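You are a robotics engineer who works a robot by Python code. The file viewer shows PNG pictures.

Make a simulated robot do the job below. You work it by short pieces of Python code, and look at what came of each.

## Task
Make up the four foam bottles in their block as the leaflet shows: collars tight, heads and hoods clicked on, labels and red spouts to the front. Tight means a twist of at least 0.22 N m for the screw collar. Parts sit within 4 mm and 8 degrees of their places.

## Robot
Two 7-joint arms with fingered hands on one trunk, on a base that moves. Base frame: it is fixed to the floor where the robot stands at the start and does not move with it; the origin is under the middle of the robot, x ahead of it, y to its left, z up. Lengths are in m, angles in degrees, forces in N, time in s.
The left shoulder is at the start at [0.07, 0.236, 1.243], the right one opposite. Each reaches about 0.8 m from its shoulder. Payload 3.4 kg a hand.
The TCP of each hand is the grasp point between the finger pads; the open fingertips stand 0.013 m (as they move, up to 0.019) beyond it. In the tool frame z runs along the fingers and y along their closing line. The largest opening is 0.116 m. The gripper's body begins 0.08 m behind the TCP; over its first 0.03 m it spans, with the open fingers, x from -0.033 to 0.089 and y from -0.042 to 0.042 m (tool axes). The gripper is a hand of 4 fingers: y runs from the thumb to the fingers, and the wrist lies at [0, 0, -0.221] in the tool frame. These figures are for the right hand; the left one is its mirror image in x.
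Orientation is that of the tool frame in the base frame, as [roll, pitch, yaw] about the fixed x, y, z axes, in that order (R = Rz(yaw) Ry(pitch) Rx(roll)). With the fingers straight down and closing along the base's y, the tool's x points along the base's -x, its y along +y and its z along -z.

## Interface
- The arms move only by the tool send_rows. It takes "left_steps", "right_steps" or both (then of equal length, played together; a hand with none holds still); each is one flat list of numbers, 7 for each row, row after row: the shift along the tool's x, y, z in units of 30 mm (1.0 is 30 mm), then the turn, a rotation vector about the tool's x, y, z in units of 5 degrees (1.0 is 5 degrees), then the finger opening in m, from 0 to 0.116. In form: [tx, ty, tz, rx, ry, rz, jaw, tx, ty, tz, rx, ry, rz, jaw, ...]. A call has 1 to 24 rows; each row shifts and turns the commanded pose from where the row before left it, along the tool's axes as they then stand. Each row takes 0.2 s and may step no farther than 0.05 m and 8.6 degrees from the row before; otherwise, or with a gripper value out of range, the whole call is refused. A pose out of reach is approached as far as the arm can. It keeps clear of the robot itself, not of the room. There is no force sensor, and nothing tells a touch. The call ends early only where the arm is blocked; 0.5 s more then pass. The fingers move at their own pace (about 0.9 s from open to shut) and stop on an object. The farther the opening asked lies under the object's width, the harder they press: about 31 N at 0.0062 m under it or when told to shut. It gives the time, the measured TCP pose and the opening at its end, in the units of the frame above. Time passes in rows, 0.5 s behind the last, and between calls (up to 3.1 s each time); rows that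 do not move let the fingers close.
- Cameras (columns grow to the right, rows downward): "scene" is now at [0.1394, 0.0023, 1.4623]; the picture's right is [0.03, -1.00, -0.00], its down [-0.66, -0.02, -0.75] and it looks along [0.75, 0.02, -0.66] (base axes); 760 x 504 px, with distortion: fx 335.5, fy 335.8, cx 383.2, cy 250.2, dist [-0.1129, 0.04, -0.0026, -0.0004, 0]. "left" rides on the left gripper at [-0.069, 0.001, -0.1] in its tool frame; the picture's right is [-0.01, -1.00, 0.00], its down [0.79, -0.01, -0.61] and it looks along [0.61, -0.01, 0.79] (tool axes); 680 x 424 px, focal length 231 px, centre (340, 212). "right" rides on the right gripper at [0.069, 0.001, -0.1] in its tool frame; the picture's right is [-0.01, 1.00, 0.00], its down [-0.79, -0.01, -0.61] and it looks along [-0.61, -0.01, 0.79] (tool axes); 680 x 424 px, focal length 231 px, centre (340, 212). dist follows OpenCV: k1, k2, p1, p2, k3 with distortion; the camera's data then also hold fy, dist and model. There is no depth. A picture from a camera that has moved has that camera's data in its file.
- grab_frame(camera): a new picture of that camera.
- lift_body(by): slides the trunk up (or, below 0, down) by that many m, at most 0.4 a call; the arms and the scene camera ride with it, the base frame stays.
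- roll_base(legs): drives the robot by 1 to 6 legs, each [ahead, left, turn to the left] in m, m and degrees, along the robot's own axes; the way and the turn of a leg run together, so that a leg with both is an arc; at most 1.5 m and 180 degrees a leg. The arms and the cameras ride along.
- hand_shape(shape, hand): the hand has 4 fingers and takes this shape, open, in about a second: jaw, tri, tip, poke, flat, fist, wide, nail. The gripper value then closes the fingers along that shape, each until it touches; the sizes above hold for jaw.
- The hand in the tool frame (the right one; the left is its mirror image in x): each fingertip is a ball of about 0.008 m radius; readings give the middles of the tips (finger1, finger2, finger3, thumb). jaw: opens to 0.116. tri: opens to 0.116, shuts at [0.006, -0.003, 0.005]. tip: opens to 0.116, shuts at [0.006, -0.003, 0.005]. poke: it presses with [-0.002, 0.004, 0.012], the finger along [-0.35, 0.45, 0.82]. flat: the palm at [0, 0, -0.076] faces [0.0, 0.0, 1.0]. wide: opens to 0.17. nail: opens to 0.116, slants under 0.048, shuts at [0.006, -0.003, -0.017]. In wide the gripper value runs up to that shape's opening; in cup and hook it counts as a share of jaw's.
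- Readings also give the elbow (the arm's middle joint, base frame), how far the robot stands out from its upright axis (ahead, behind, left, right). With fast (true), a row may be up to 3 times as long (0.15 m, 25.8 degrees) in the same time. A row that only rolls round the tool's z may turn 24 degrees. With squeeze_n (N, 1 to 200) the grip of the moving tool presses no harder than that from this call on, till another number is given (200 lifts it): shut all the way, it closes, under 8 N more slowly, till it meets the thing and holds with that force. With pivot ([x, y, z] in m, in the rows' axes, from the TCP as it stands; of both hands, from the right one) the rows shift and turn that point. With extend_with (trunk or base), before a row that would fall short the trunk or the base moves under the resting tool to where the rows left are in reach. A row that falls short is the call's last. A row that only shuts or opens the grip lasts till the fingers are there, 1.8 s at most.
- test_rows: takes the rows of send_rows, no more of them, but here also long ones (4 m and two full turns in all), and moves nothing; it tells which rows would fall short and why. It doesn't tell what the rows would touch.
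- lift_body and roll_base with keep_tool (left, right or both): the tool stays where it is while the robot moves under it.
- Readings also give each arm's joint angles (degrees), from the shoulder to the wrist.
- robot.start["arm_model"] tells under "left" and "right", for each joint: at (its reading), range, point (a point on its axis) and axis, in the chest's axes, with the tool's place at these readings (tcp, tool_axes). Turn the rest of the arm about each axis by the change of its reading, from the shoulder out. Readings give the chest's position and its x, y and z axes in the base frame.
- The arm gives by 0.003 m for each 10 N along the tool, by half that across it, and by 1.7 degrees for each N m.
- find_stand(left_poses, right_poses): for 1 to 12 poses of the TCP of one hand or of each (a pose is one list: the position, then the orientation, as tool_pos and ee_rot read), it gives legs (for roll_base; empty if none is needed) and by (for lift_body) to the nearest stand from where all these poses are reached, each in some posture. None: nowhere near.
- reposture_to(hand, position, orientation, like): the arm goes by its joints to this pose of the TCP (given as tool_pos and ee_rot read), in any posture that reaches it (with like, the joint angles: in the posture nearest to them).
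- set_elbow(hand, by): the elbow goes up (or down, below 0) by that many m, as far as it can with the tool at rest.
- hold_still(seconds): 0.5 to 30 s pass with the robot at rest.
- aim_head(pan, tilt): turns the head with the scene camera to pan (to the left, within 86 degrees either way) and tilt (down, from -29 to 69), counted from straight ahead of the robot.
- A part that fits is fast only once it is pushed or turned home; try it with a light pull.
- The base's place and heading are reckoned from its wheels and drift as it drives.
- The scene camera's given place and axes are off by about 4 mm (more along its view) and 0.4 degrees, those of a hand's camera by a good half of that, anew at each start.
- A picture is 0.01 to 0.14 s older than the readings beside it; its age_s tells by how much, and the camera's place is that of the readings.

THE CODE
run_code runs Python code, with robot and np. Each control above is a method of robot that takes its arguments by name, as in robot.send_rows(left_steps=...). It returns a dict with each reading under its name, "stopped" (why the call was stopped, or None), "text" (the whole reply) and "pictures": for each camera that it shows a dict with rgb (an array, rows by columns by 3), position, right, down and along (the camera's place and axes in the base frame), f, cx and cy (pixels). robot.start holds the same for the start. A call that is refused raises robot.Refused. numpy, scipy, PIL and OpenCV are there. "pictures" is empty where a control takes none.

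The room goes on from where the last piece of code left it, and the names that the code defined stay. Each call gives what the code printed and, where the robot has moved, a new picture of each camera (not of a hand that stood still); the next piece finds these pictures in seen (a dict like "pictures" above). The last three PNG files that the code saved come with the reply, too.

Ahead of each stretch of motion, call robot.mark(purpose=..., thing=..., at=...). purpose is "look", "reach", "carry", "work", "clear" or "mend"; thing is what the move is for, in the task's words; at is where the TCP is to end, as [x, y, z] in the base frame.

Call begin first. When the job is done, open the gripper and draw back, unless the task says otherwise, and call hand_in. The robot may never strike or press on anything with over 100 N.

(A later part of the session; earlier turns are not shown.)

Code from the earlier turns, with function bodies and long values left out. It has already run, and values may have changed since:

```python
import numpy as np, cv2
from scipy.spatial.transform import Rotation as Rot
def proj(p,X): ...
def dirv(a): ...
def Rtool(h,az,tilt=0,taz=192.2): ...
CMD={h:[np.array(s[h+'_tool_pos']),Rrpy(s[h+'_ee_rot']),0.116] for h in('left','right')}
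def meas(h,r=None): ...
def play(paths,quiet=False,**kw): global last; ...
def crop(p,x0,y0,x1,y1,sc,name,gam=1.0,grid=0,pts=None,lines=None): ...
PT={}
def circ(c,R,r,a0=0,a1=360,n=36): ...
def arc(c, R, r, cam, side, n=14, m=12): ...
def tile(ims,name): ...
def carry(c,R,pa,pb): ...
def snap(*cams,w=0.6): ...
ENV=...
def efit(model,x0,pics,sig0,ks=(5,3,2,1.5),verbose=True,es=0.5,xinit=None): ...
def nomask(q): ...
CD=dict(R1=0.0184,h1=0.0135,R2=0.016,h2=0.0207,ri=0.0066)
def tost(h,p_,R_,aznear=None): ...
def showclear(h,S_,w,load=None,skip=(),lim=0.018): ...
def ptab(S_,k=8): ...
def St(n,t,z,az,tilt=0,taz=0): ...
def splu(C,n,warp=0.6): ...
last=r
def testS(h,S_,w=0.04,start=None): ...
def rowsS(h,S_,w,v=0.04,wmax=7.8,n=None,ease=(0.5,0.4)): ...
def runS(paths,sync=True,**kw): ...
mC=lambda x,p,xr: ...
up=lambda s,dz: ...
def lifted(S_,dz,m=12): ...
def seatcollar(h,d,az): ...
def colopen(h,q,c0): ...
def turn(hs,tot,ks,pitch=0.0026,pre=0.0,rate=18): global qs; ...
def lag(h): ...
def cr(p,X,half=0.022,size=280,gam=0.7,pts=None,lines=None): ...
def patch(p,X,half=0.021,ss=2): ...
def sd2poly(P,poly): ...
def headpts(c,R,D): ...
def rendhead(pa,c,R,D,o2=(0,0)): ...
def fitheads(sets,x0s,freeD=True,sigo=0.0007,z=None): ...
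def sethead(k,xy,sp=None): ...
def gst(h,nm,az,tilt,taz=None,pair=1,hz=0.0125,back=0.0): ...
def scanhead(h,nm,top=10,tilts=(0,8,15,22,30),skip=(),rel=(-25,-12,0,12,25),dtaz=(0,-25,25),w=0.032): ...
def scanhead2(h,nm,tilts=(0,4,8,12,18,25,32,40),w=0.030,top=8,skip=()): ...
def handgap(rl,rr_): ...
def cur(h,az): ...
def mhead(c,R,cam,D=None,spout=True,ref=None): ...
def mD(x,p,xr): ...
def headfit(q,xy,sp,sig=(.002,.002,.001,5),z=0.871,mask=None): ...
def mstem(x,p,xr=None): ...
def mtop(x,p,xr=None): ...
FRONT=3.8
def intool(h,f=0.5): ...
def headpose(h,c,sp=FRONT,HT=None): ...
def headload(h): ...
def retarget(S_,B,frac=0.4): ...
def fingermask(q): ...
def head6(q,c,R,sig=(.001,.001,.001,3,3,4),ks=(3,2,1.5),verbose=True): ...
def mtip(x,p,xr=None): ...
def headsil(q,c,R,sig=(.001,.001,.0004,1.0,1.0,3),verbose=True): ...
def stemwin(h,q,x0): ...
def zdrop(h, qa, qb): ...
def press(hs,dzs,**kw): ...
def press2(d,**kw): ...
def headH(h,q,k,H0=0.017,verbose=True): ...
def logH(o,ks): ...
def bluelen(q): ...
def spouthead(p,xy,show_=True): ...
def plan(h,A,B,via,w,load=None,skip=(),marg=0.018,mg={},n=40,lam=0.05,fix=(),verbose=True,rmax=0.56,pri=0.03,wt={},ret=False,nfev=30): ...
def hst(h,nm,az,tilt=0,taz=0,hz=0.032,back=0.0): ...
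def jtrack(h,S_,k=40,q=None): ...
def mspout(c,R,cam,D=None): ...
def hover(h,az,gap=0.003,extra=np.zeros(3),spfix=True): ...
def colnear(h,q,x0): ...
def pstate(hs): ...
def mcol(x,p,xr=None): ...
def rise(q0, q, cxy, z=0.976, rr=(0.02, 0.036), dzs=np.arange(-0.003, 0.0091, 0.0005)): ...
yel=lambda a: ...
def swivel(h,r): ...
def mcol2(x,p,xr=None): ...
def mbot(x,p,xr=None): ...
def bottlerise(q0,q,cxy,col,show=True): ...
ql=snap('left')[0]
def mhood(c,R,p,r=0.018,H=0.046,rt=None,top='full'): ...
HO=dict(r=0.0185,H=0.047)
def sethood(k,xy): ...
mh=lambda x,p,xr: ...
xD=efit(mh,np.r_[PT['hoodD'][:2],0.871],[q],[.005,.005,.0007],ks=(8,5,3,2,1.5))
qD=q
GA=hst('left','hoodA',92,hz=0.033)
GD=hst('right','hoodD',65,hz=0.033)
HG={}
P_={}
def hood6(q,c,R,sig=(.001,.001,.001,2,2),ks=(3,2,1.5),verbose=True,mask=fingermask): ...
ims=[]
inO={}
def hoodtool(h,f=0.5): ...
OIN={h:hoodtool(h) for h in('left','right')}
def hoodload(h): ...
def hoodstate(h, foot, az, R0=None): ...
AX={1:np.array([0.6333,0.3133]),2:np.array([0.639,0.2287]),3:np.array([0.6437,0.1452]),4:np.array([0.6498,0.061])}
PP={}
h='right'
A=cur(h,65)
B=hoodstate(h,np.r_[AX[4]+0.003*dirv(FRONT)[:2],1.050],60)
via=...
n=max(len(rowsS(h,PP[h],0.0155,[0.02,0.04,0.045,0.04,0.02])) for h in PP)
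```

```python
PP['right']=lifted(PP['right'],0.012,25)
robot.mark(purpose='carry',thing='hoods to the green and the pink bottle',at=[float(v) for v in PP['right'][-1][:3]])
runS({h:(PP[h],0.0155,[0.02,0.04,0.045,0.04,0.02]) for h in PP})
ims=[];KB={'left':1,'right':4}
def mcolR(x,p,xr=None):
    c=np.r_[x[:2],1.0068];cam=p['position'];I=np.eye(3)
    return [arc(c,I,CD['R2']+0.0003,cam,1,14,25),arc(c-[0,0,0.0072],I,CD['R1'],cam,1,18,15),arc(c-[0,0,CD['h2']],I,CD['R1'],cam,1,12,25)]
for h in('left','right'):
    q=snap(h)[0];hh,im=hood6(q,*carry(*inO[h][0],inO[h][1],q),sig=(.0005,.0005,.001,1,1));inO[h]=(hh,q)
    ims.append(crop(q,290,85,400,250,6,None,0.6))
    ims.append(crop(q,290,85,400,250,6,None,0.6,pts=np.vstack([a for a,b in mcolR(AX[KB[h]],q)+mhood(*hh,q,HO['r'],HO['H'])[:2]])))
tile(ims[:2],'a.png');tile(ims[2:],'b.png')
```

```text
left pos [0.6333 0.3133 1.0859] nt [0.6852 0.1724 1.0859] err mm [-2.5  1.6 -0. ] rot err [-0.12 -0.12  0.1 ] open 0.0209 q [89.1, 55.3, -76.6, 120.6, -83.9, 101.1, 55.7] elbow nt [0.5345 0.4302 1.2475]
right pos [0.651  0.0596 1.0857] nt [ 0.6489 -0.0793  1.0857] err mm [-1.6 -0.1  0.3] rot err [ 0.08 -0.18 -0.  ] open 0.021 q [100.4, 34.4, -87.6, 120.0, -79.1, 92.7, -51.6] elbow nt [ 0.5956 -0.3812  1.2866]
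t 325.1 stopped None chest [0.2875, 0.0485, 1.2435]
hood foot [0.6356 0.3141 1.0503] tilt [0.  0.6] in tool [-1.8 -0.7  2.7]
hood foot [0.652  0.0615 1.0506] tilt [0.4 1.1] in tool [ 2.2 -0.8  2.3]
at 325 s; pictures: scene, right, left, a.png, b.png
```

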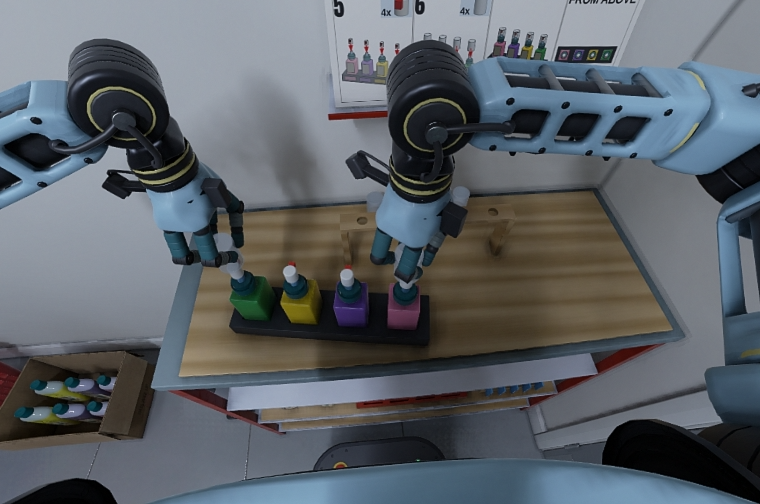

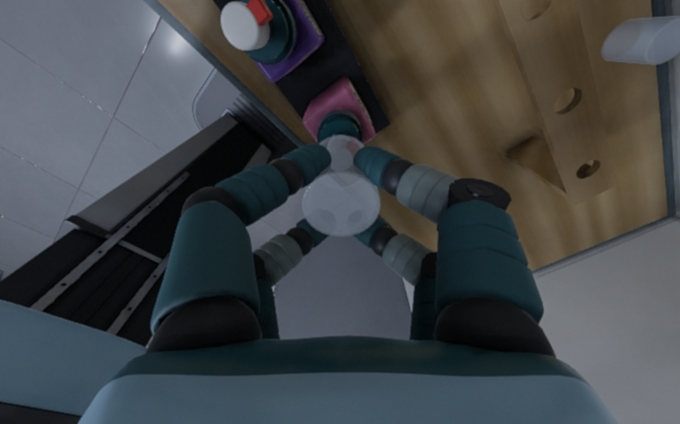

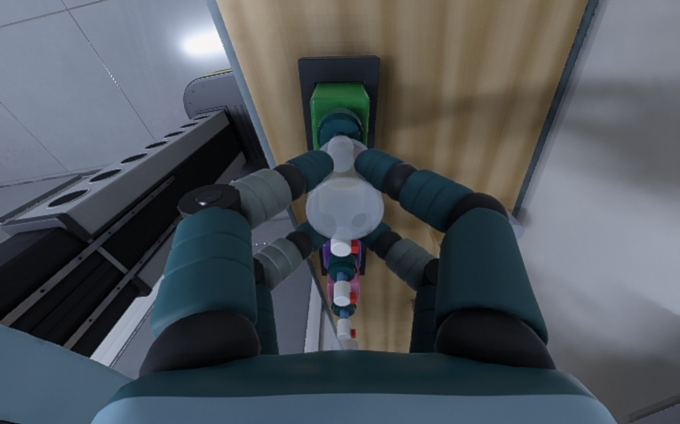

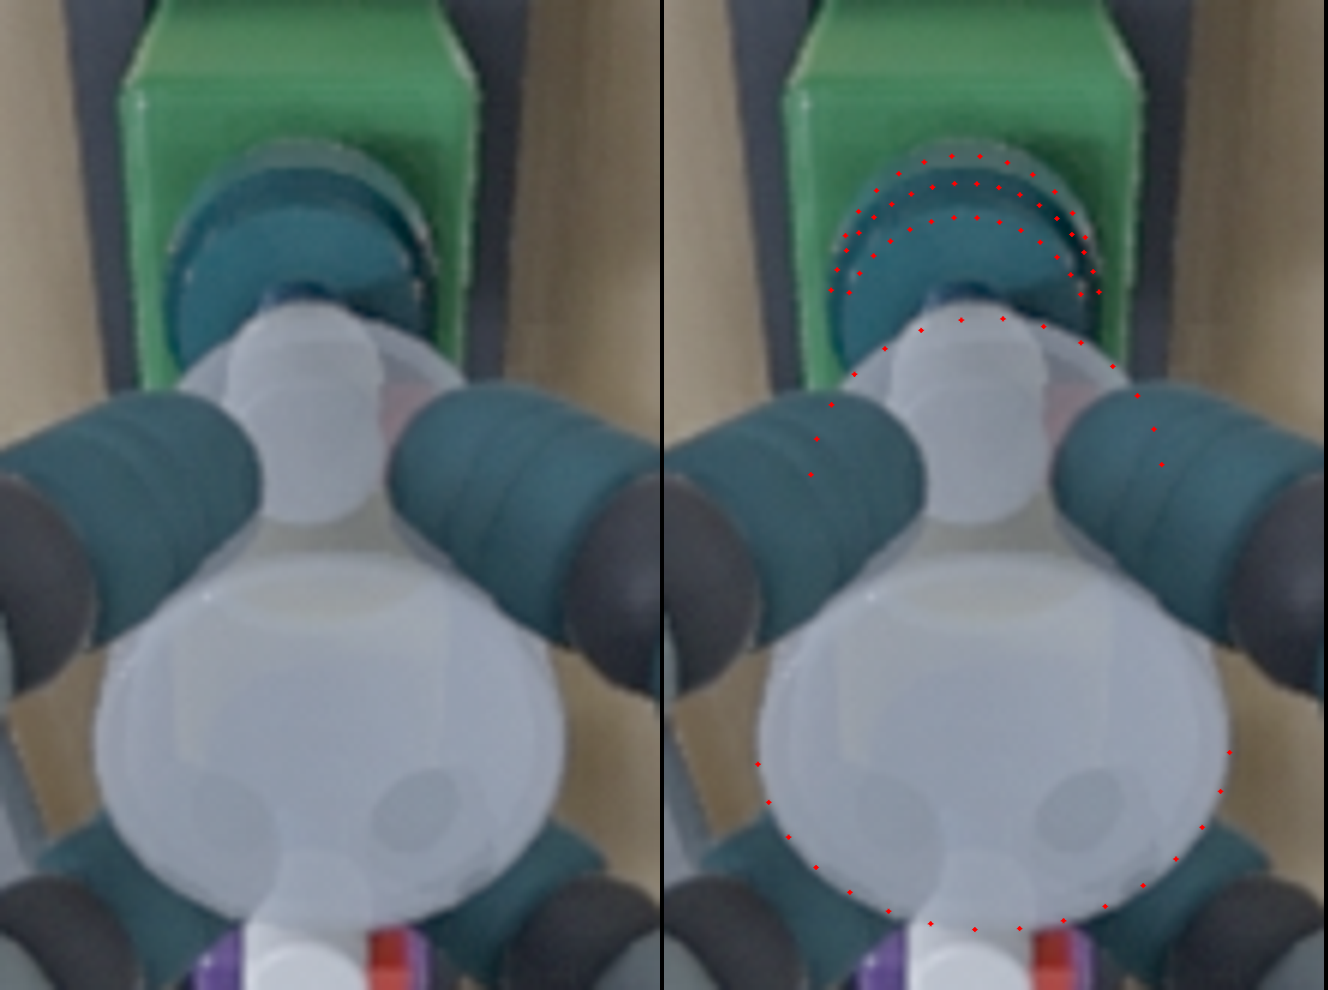

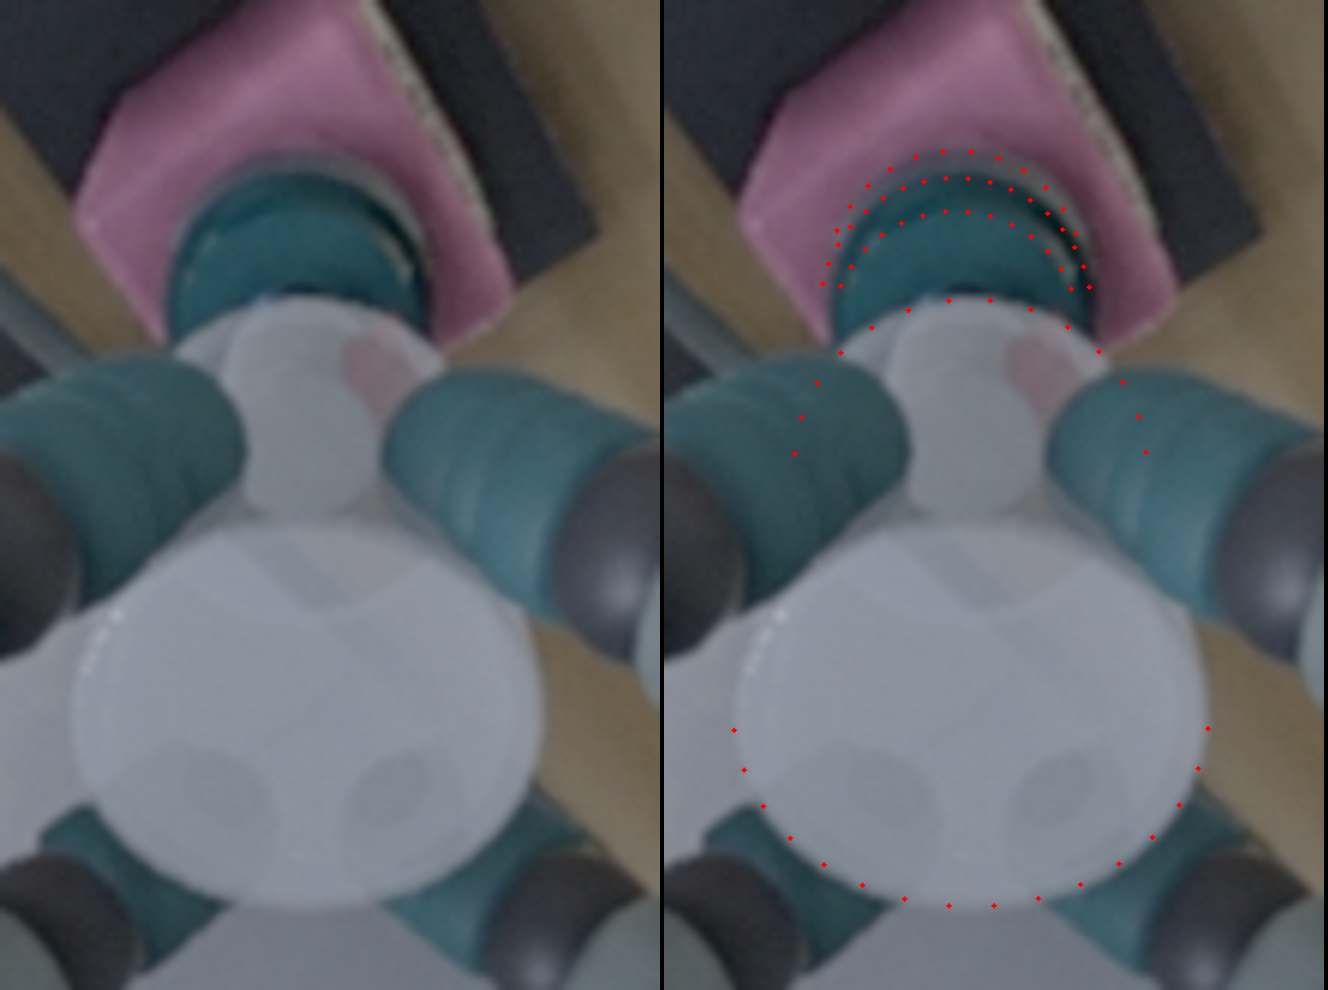

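```python
ims=[];CX={}
for h,x0 in(('left',AX[1]+[0,0.002]),('right',AX[4]+[0.0005,0])):
    (c,R),q=inO[h]
    x=efit(mcolR,x0,[fingermask(q) if 0 else nomask(q)],[.002,.002],ks=(2,1.5,1.2));CX[h]=x
    print(h,'hood foot - collar',np.round((c[:2]-x)*1000,1))
    ims.append(crop(q,305,95,380,160,9,None,0.6,pts=np.vstack([a for a,b in mcolR(x,q)])))
tile(ims,'a.png')
```

```text
fit [0.6332 0.3153] 
 sd [0.0001 0.0001] n 43 med res px 0.3
left hood foot - collar [ 2.4 -1.2]
fit [0.6508 0.0611] 
 sd [0.0001 0.0001] n 41 med res px 0.28
right hood foot - collar [1.2 0.4]
at 325 s; pictures: a.png
```

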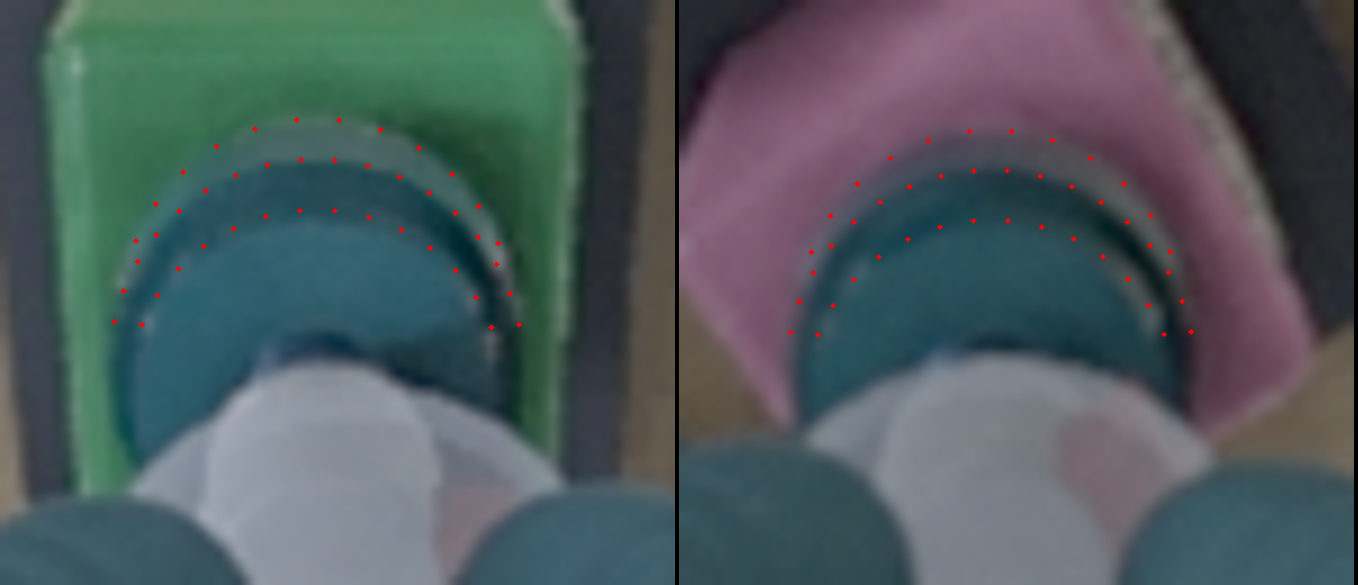

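```python
def hoodpath(h,cx,az,prof):
    (c,R),q=inO[h];A=cur(h,az);C=[A]
    for z,b in prof:
        s=A.copy();s[:3]+=np.r_[cx+b*dirv(FRONT)[:2],z]-c;C.append(s)
    return splu(np.array(C),40,0)
AZ={'left':92,'right':60}
PP={h:hoodpath(h,CX[h],AZ[h],[(1.045,0.0028),(1.034,0.0025),(1.021,0.0003),(1.0100,0.0)]) for h in AZ}
robot.mark(purpose='carry',thing='hoods over the green and the pink head',at=[float(v) for v in PP['right'][-1][:3]])
runS({h:(PP[h],0.0155,[0.005,0.008,0.008,0.005]) for h in PP})
def mcolL(x,p,xr=None):
    c=np.r_[x[:2],1.0068];cam=p['position'];I=np.eye(3)
    return [arc(c-[0,0,0.0072],I,CD['R1'],cam,1,14,35),arc(c-[0,0,CD['h2']],I,CD['R1'],cam,1,16,25)]
ims=[]
for h in AZ:
    q=zdrop(h,inO[h][1],snap(h)[0]) if 0 else snap(h)[0]
    hh,im=hood6(q,*carry(*inO[h][0],inO[h][1],q),sig=(.0005,.0005,.001,1,1));inO[h]=(hh,q)
    x=efit(mcolL,CX[h],[nomask(q)],[.002,.002],ks=(2,1.5,1.2));print(h,'hood foot - collar',np.round((hh[0][:2]-x)*1000,1));CX[h]=x
    ims.append(crop(q,300,100,385,180,8,None,0.6));ims.append(crop(q,300,100,385,180,8,None,0.6,pts=np.vstack([a for a,b in mcolL(x,q)+mhood(*hh,q,HO['r'],HO['H'])[:1]])))
tile(ims[:2],'a.png');tile(ims[2:],'b.png')
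```

```text
left pos [0.629  0.3138 1.0459] nt [0.6811 0.1738 1.0459] err mm [-4.4  0.9  0.3] rot err [-0.12 -0.12  0.1 ] open 0.021 q [84.6, 56.8, -79.4, 122.7, -89.1, 96.7, 55.5] elbow nt [0.5289 0.4339 1.2335]
right pos [0.6508 0.0579 1.0434] nt [ 0.6483 -0.0809  1.0434] err mm [-0.6 -1.3 -1.4] rot err [ 0.08 -0.18 -0.  ] open 0.0209 q [96.3, 34.8, -91.4, 121.6, -85.1, 89.1, -51.0] elbow nt [ 0.597  -0.3821  1.2651]
t 327.3 stopped None chest [0.2876, 0.0486, 1.2435]
hood foot [0.6327 0.3147 1.0099] tilt [0.2 1. ] in tool [-2.  -0.9  2.6]
fit [0.6329 0.3156] 
 sd [0.0001 0.0001] n 32 med res px 0.25
left hood foot - collar [-0.3 -0.8]
hood foot [0.6511 0.0605 1.0091] tilt [0.4 1.2] in tool [ 2.  -0.7  2.5]
fit [0.6509 0.0614] 
 sd [0.0001 0.0001] n 30 med res px 0.21
right hood foot - collar [ 0.2 -0.9]
at 327 s; pictures: scene, right, left, a.png, b.png
```

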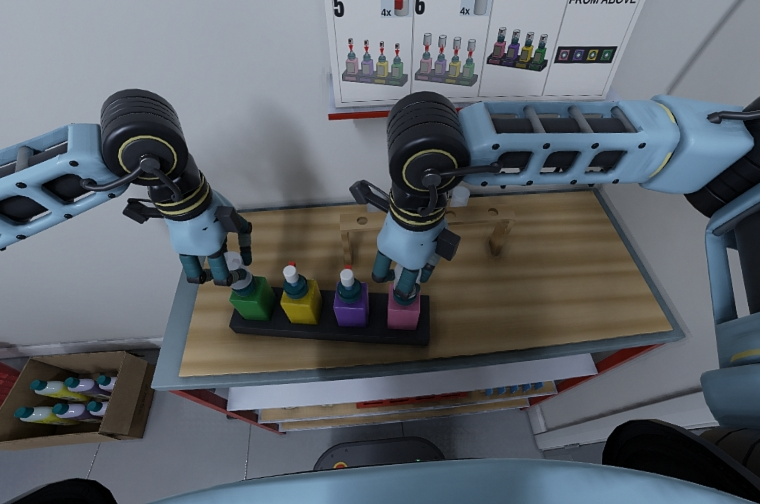

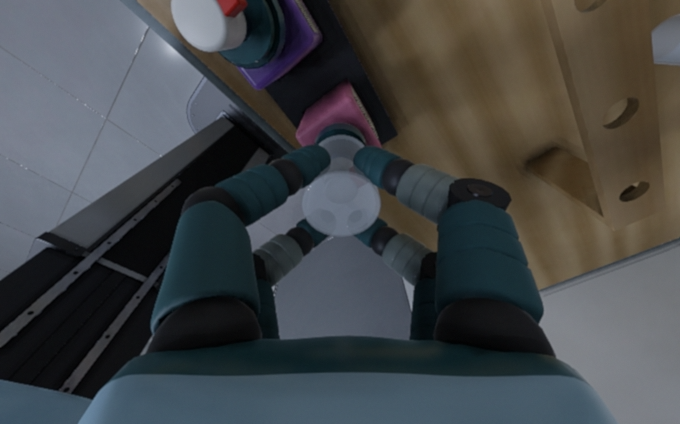

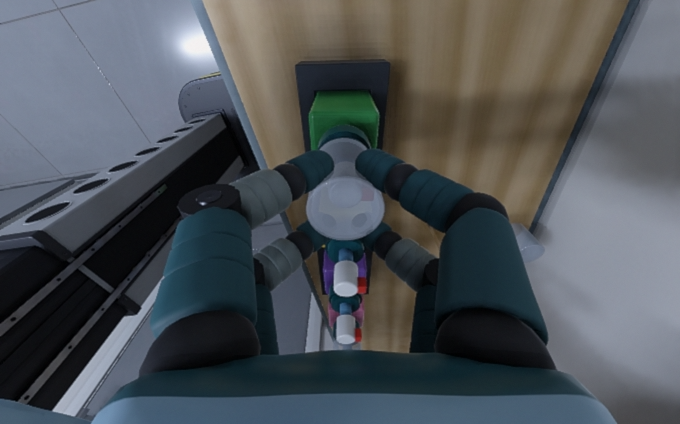

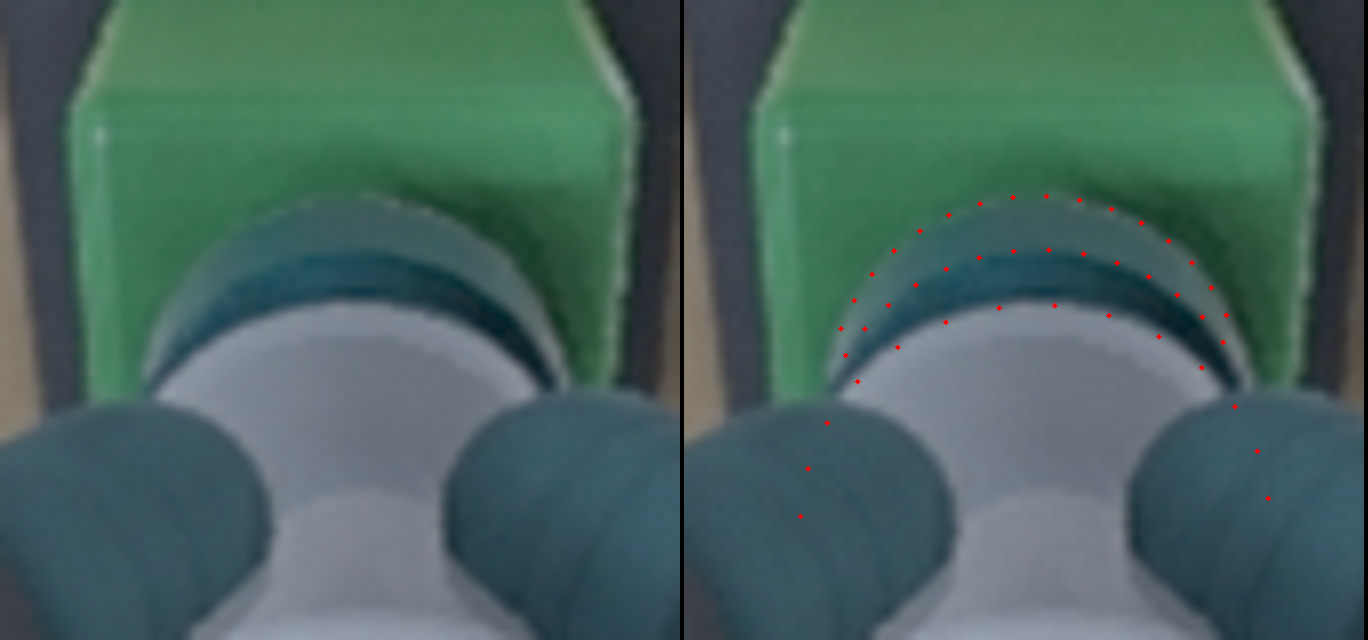

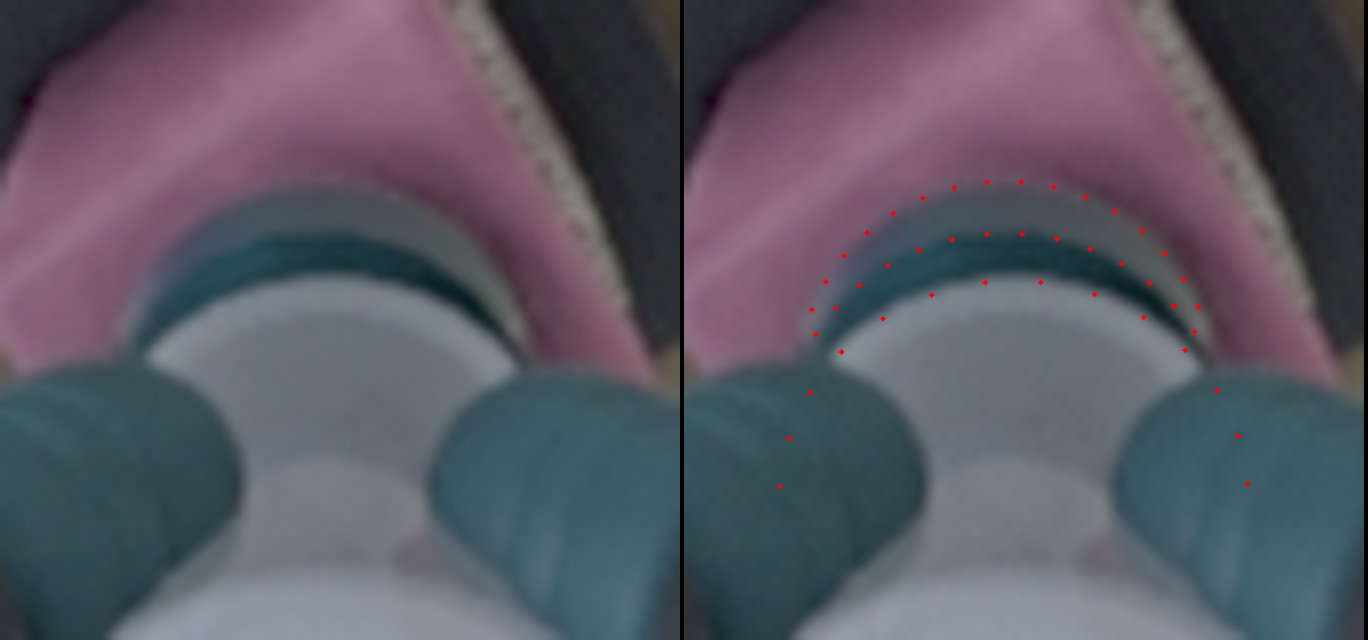

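```python
REFO={h:(inO[h][1],CMD[h][0].copy(),inO[h]) for h in AZ}
def ostate(hs):
    ims=[];out={}
    for h in hs:
        q0,p0,_=REFO[h];q=zdrop(h,q0,snap(h)[0]);cmd=(CMD[h][0]-p0)*1000;act=(q['tcp'][0]-q0['tcp'][0])*1000
        print(h,'cmd',np.round(cmd,1),'seen',np.round(act,1),'reading err',np.round((meas(h)[0]-CMD[h][0])*1000,1),'force ~%.0f N'%((act[2]-cmd[2])/0.3))
        hh,im=hood6(q,*carry(*inO[h][0],inO[h][1],q),sig=(.0005,.0005,.002,1.5,1.5));inO[h]=(hh,q);out[h]=q
        u,v=proj(q,hh[0]+[0,0,0.012]);u,v=int(u),int(v)
        ims.append(np.vstack([crop(q,u-50,v-65,u+50,v+70,6,None,0.6),cr(snap('scene')[0],np.r_[CX[h],1.012],half=0.035,size=600)[100:500]]))
    tile(ims,'a.png');return out
def opress(d,sh={},**kw):
    P_={h:[[CMD[h][0]+np.r_[np.array(sh.get(h,[0,0]))*min(1,(i+1)/1.),-z],CMD[h][1],CMD[h][2]] for i,z in enumerate(np.cumsum(v))] for h,v in d.items()};play(P_,quiet=True,**kw);return ostate(list(d))
robot.mark(purpose='work',thing='press the hoods onto the green and the pink collar',at=[float(v) for v in CMD['right'][0]-[0,0,0.016]])
o=opress({'left':[0.0015,0.003,0.003],'right':[0.001,0.003,0.003]},{'left':[0.0004,0.0005],'right':[-0.0003,0.0006]})
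```

```text
left cmd [ 0.4  0.5 -7.5] seen [ 0.4 -3.3 -6.9] reading err [-1.7  0.3 -1.3] force ~2 N
hood foot [0.6331 0.3116 1.0031] tilt [0.1 0.5] in tool [-1.9 -1.   2.6]
right cmd [-0.3  0.6 -7. ] seen [-1.1  0.9 -7.5] reading err [-2.  -0.9 -0.2] force ~-2 N
hood foot [0.6502 0.0614 1.0015] tilt [-0.   1.1] in tool [ 2.  -0.7  2.6]
at 328 s; pictures: scene, right, left, a.png
```

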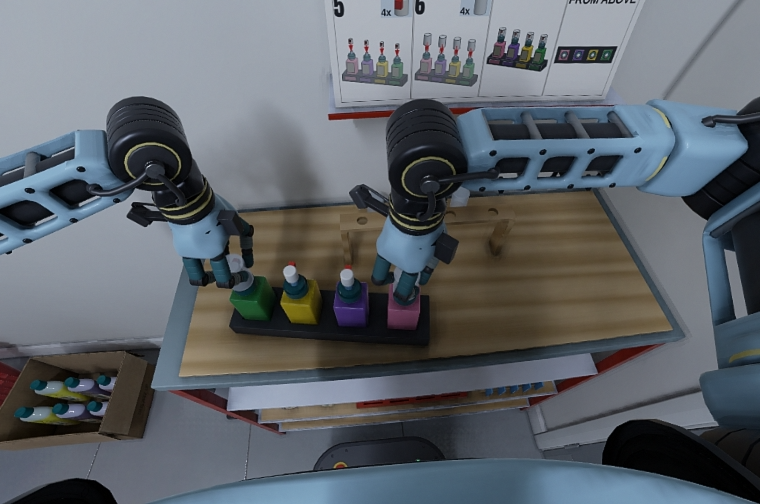

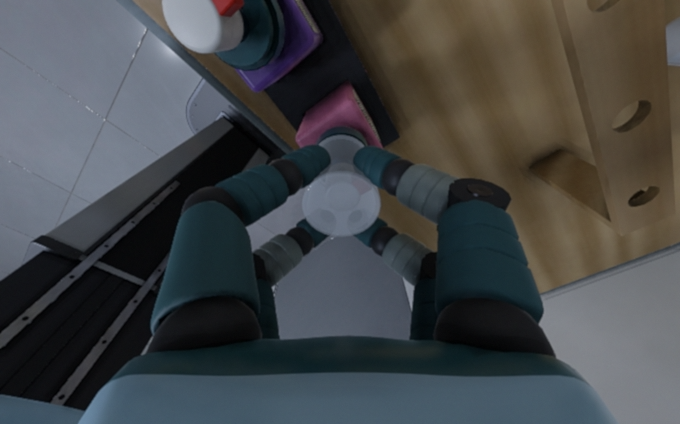

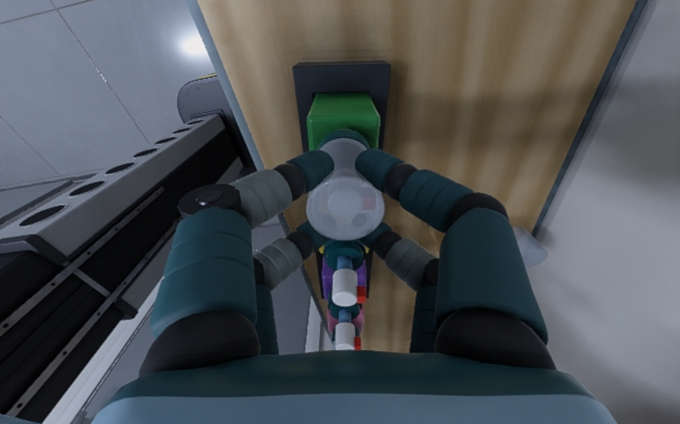

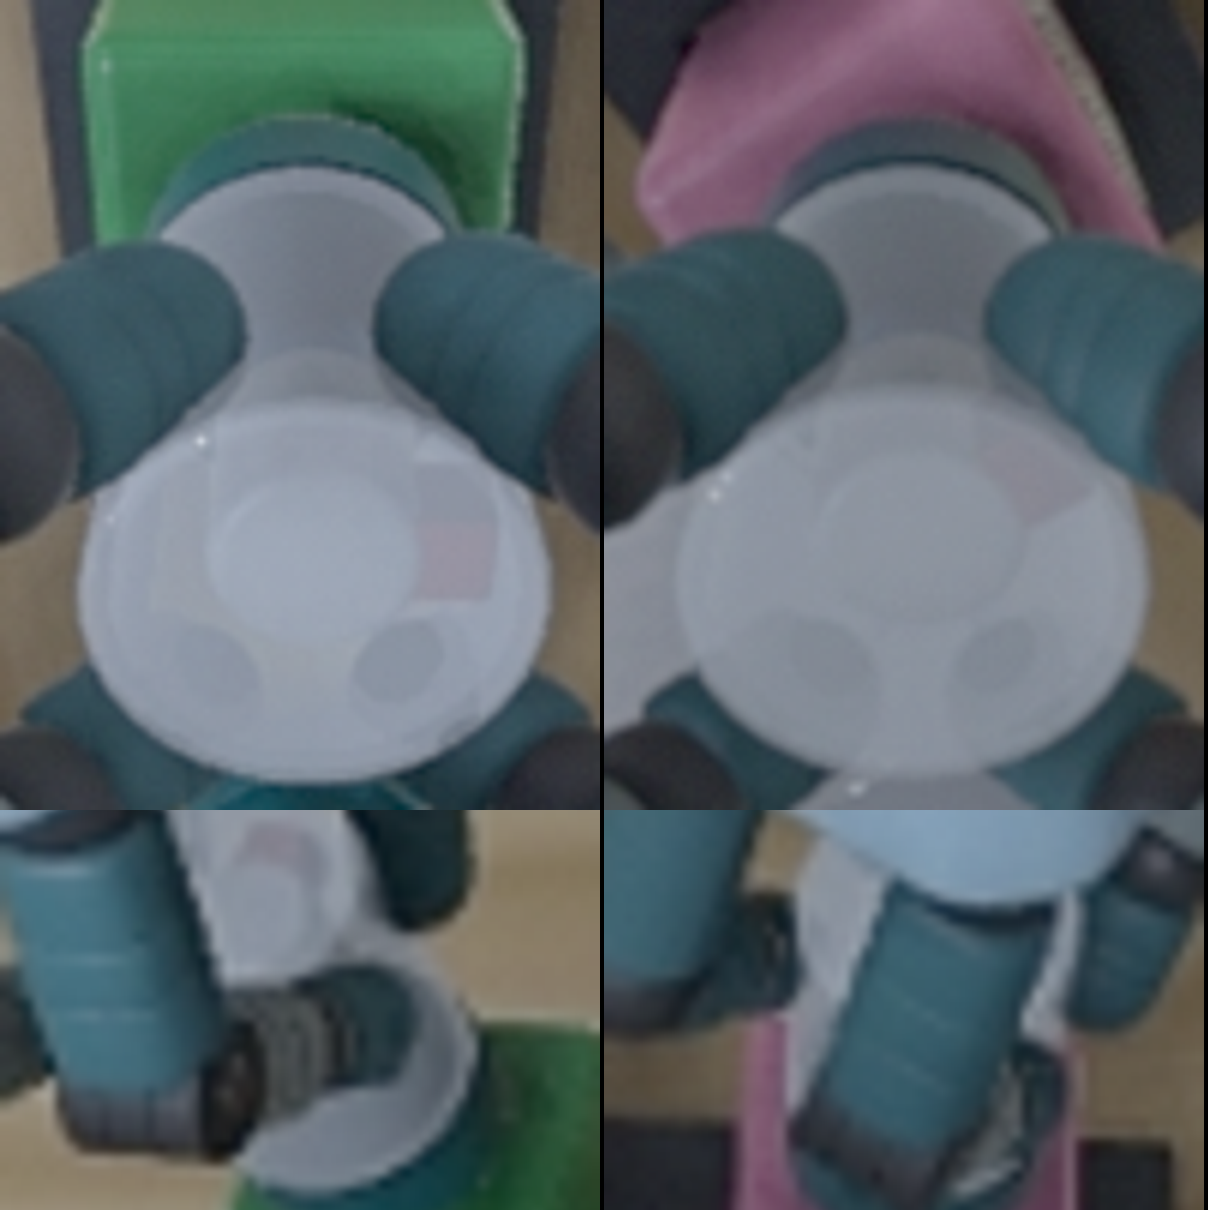

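```python
o=opress({'left':[0.003,0.003,0.003],'right':[0.003,0.003,0.0025]})
```

```text
left cmd [  0.4   0.5 -16.5] seen [ -1.7  -6.7 -12.1] reading err [-2.3  1.3  5.1] force ~15 N
hood foot [0.6314 0.3084 0.9986] tilt [-0.6  0.3] in tool [-1.9 -0.9  1.9]
right cmd [ -0.3   0.6 -15.5] seen [ -1.5   0.7 -11.6] reading err [-1.4 -1.6  5.6] force ~13 N
hood foot [0.6501 0.0615 0.9982] tilt [-0.1  0.6] in tool [ 2.  -0.5  1.7]
at 330 s; pictures: scene, right, a.png
```

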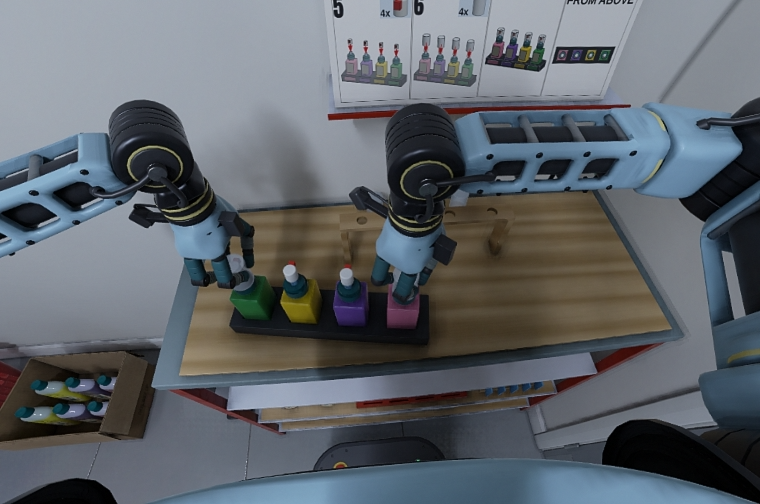

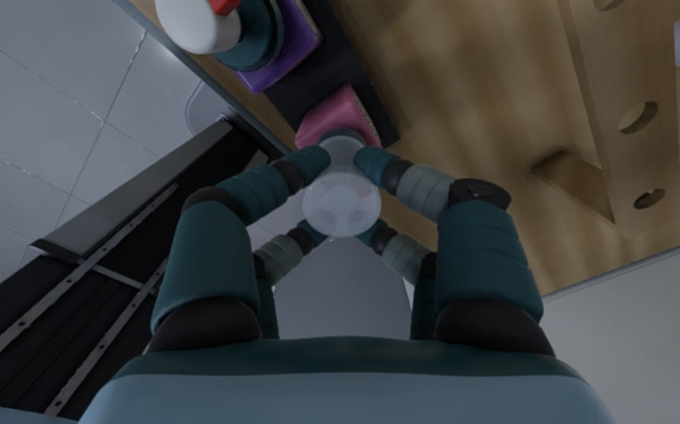

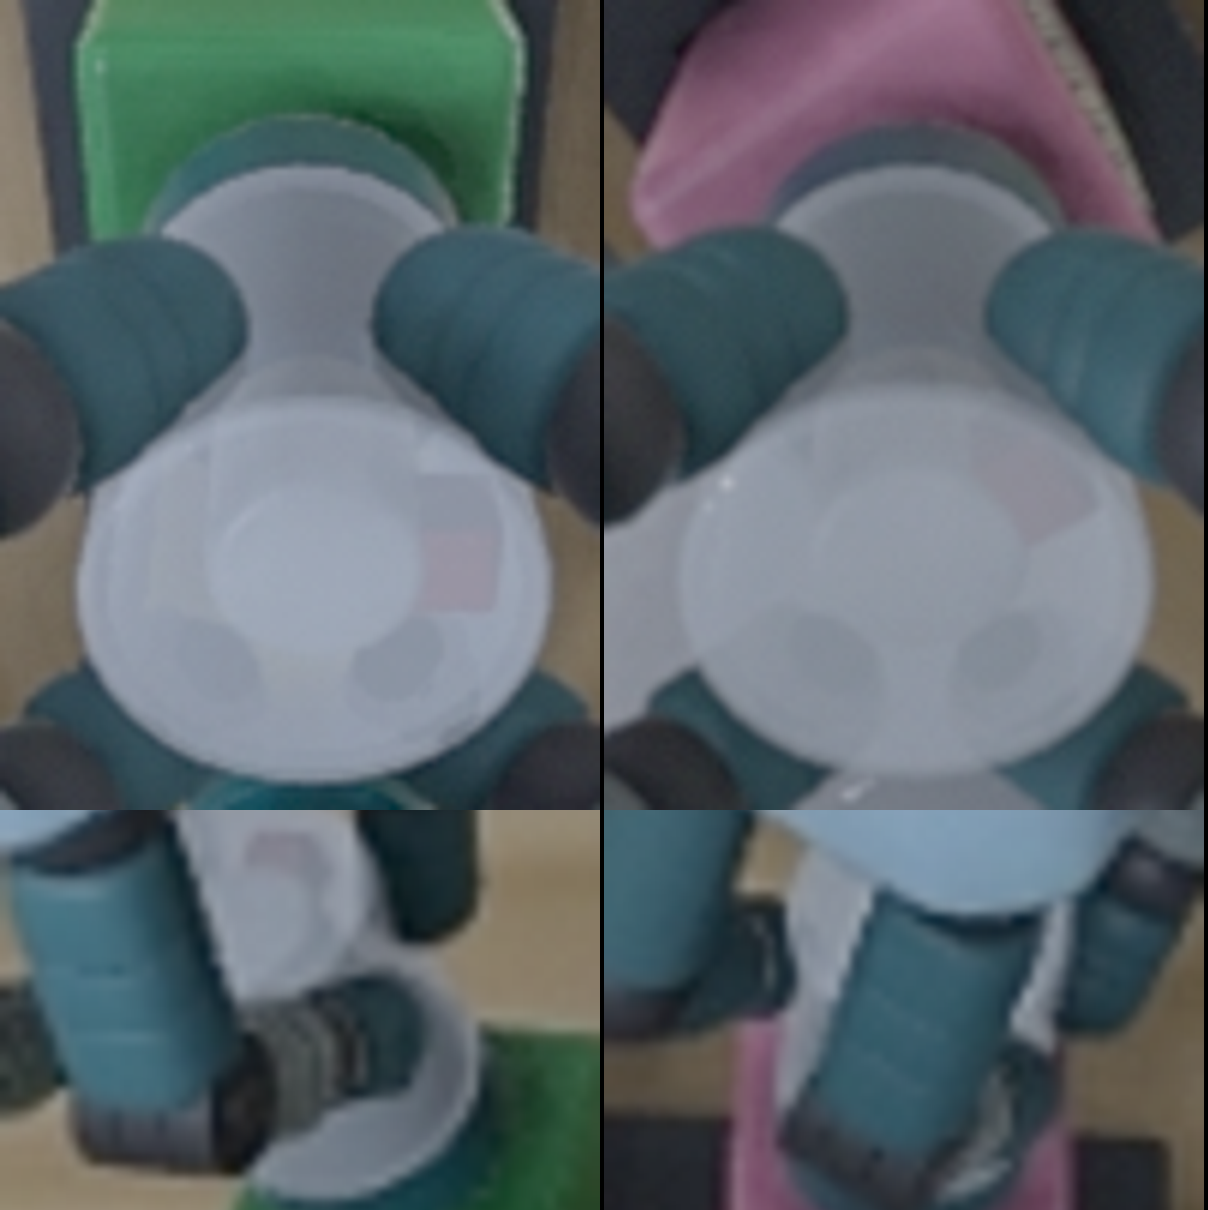

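```python
o=opress({'left':[0.003],'right':[0.003]});oh=dict(o)
import shutil;shutil.copy('a.png','b.png')
robot.mark(purpose='work',thing='hoods on the green and the pink bottle (light pull to check the click)',at=[float(v) for v in CMD['right'][0]+[0,0,0.013]])
o=opress({'left':[-0.005,-0.005,-0.0035],'right':[-0.005,-0.005,-0.0035]})
```

```text
left cmd [  0.4   0.5 -19.5] seen [ -1.8  -7.2 -12.8] reading err [-2.6  1.1  7.8] force ~22 N
hood foot [0.6314 0.3078 0.9982] tilt [-0.7  0.5] in tool [-1.9 -1.   1.6]
right cmd [ -0.3   0.6 -18.5] seen [ -1.5   0.6 -12.3] reading err [-1.4 -1.8  8.1] force ~21 N
hood foot [0.6501 0.0615 0.9979] tilt [-0.2  0.8] in tool [ 2.2 -0.6  1.3]
left cmd [ 0.4  0.5 -6. ] seen [ 0.9 -2.7 -4.8] reading err [-3.   2.3  2.2] force ~4 N
hood foot [0.6337 0.3117 1.0052] tilt [0.  1.2] in tool [-1.8 -1.   2.5]
right cmd [-0.3  0.6 -5. ] seen [-1.5  0.9 -4.4] reading err [-1.8 -1.   0.2] force ~2 N
hood foot [0.6497 0.0616 1.0049] tilt [0.3 1.2] in tool [ 2.2 -0.8  2.2]
at 332 s; pictures: scene, right, left, b.png, a.png
```

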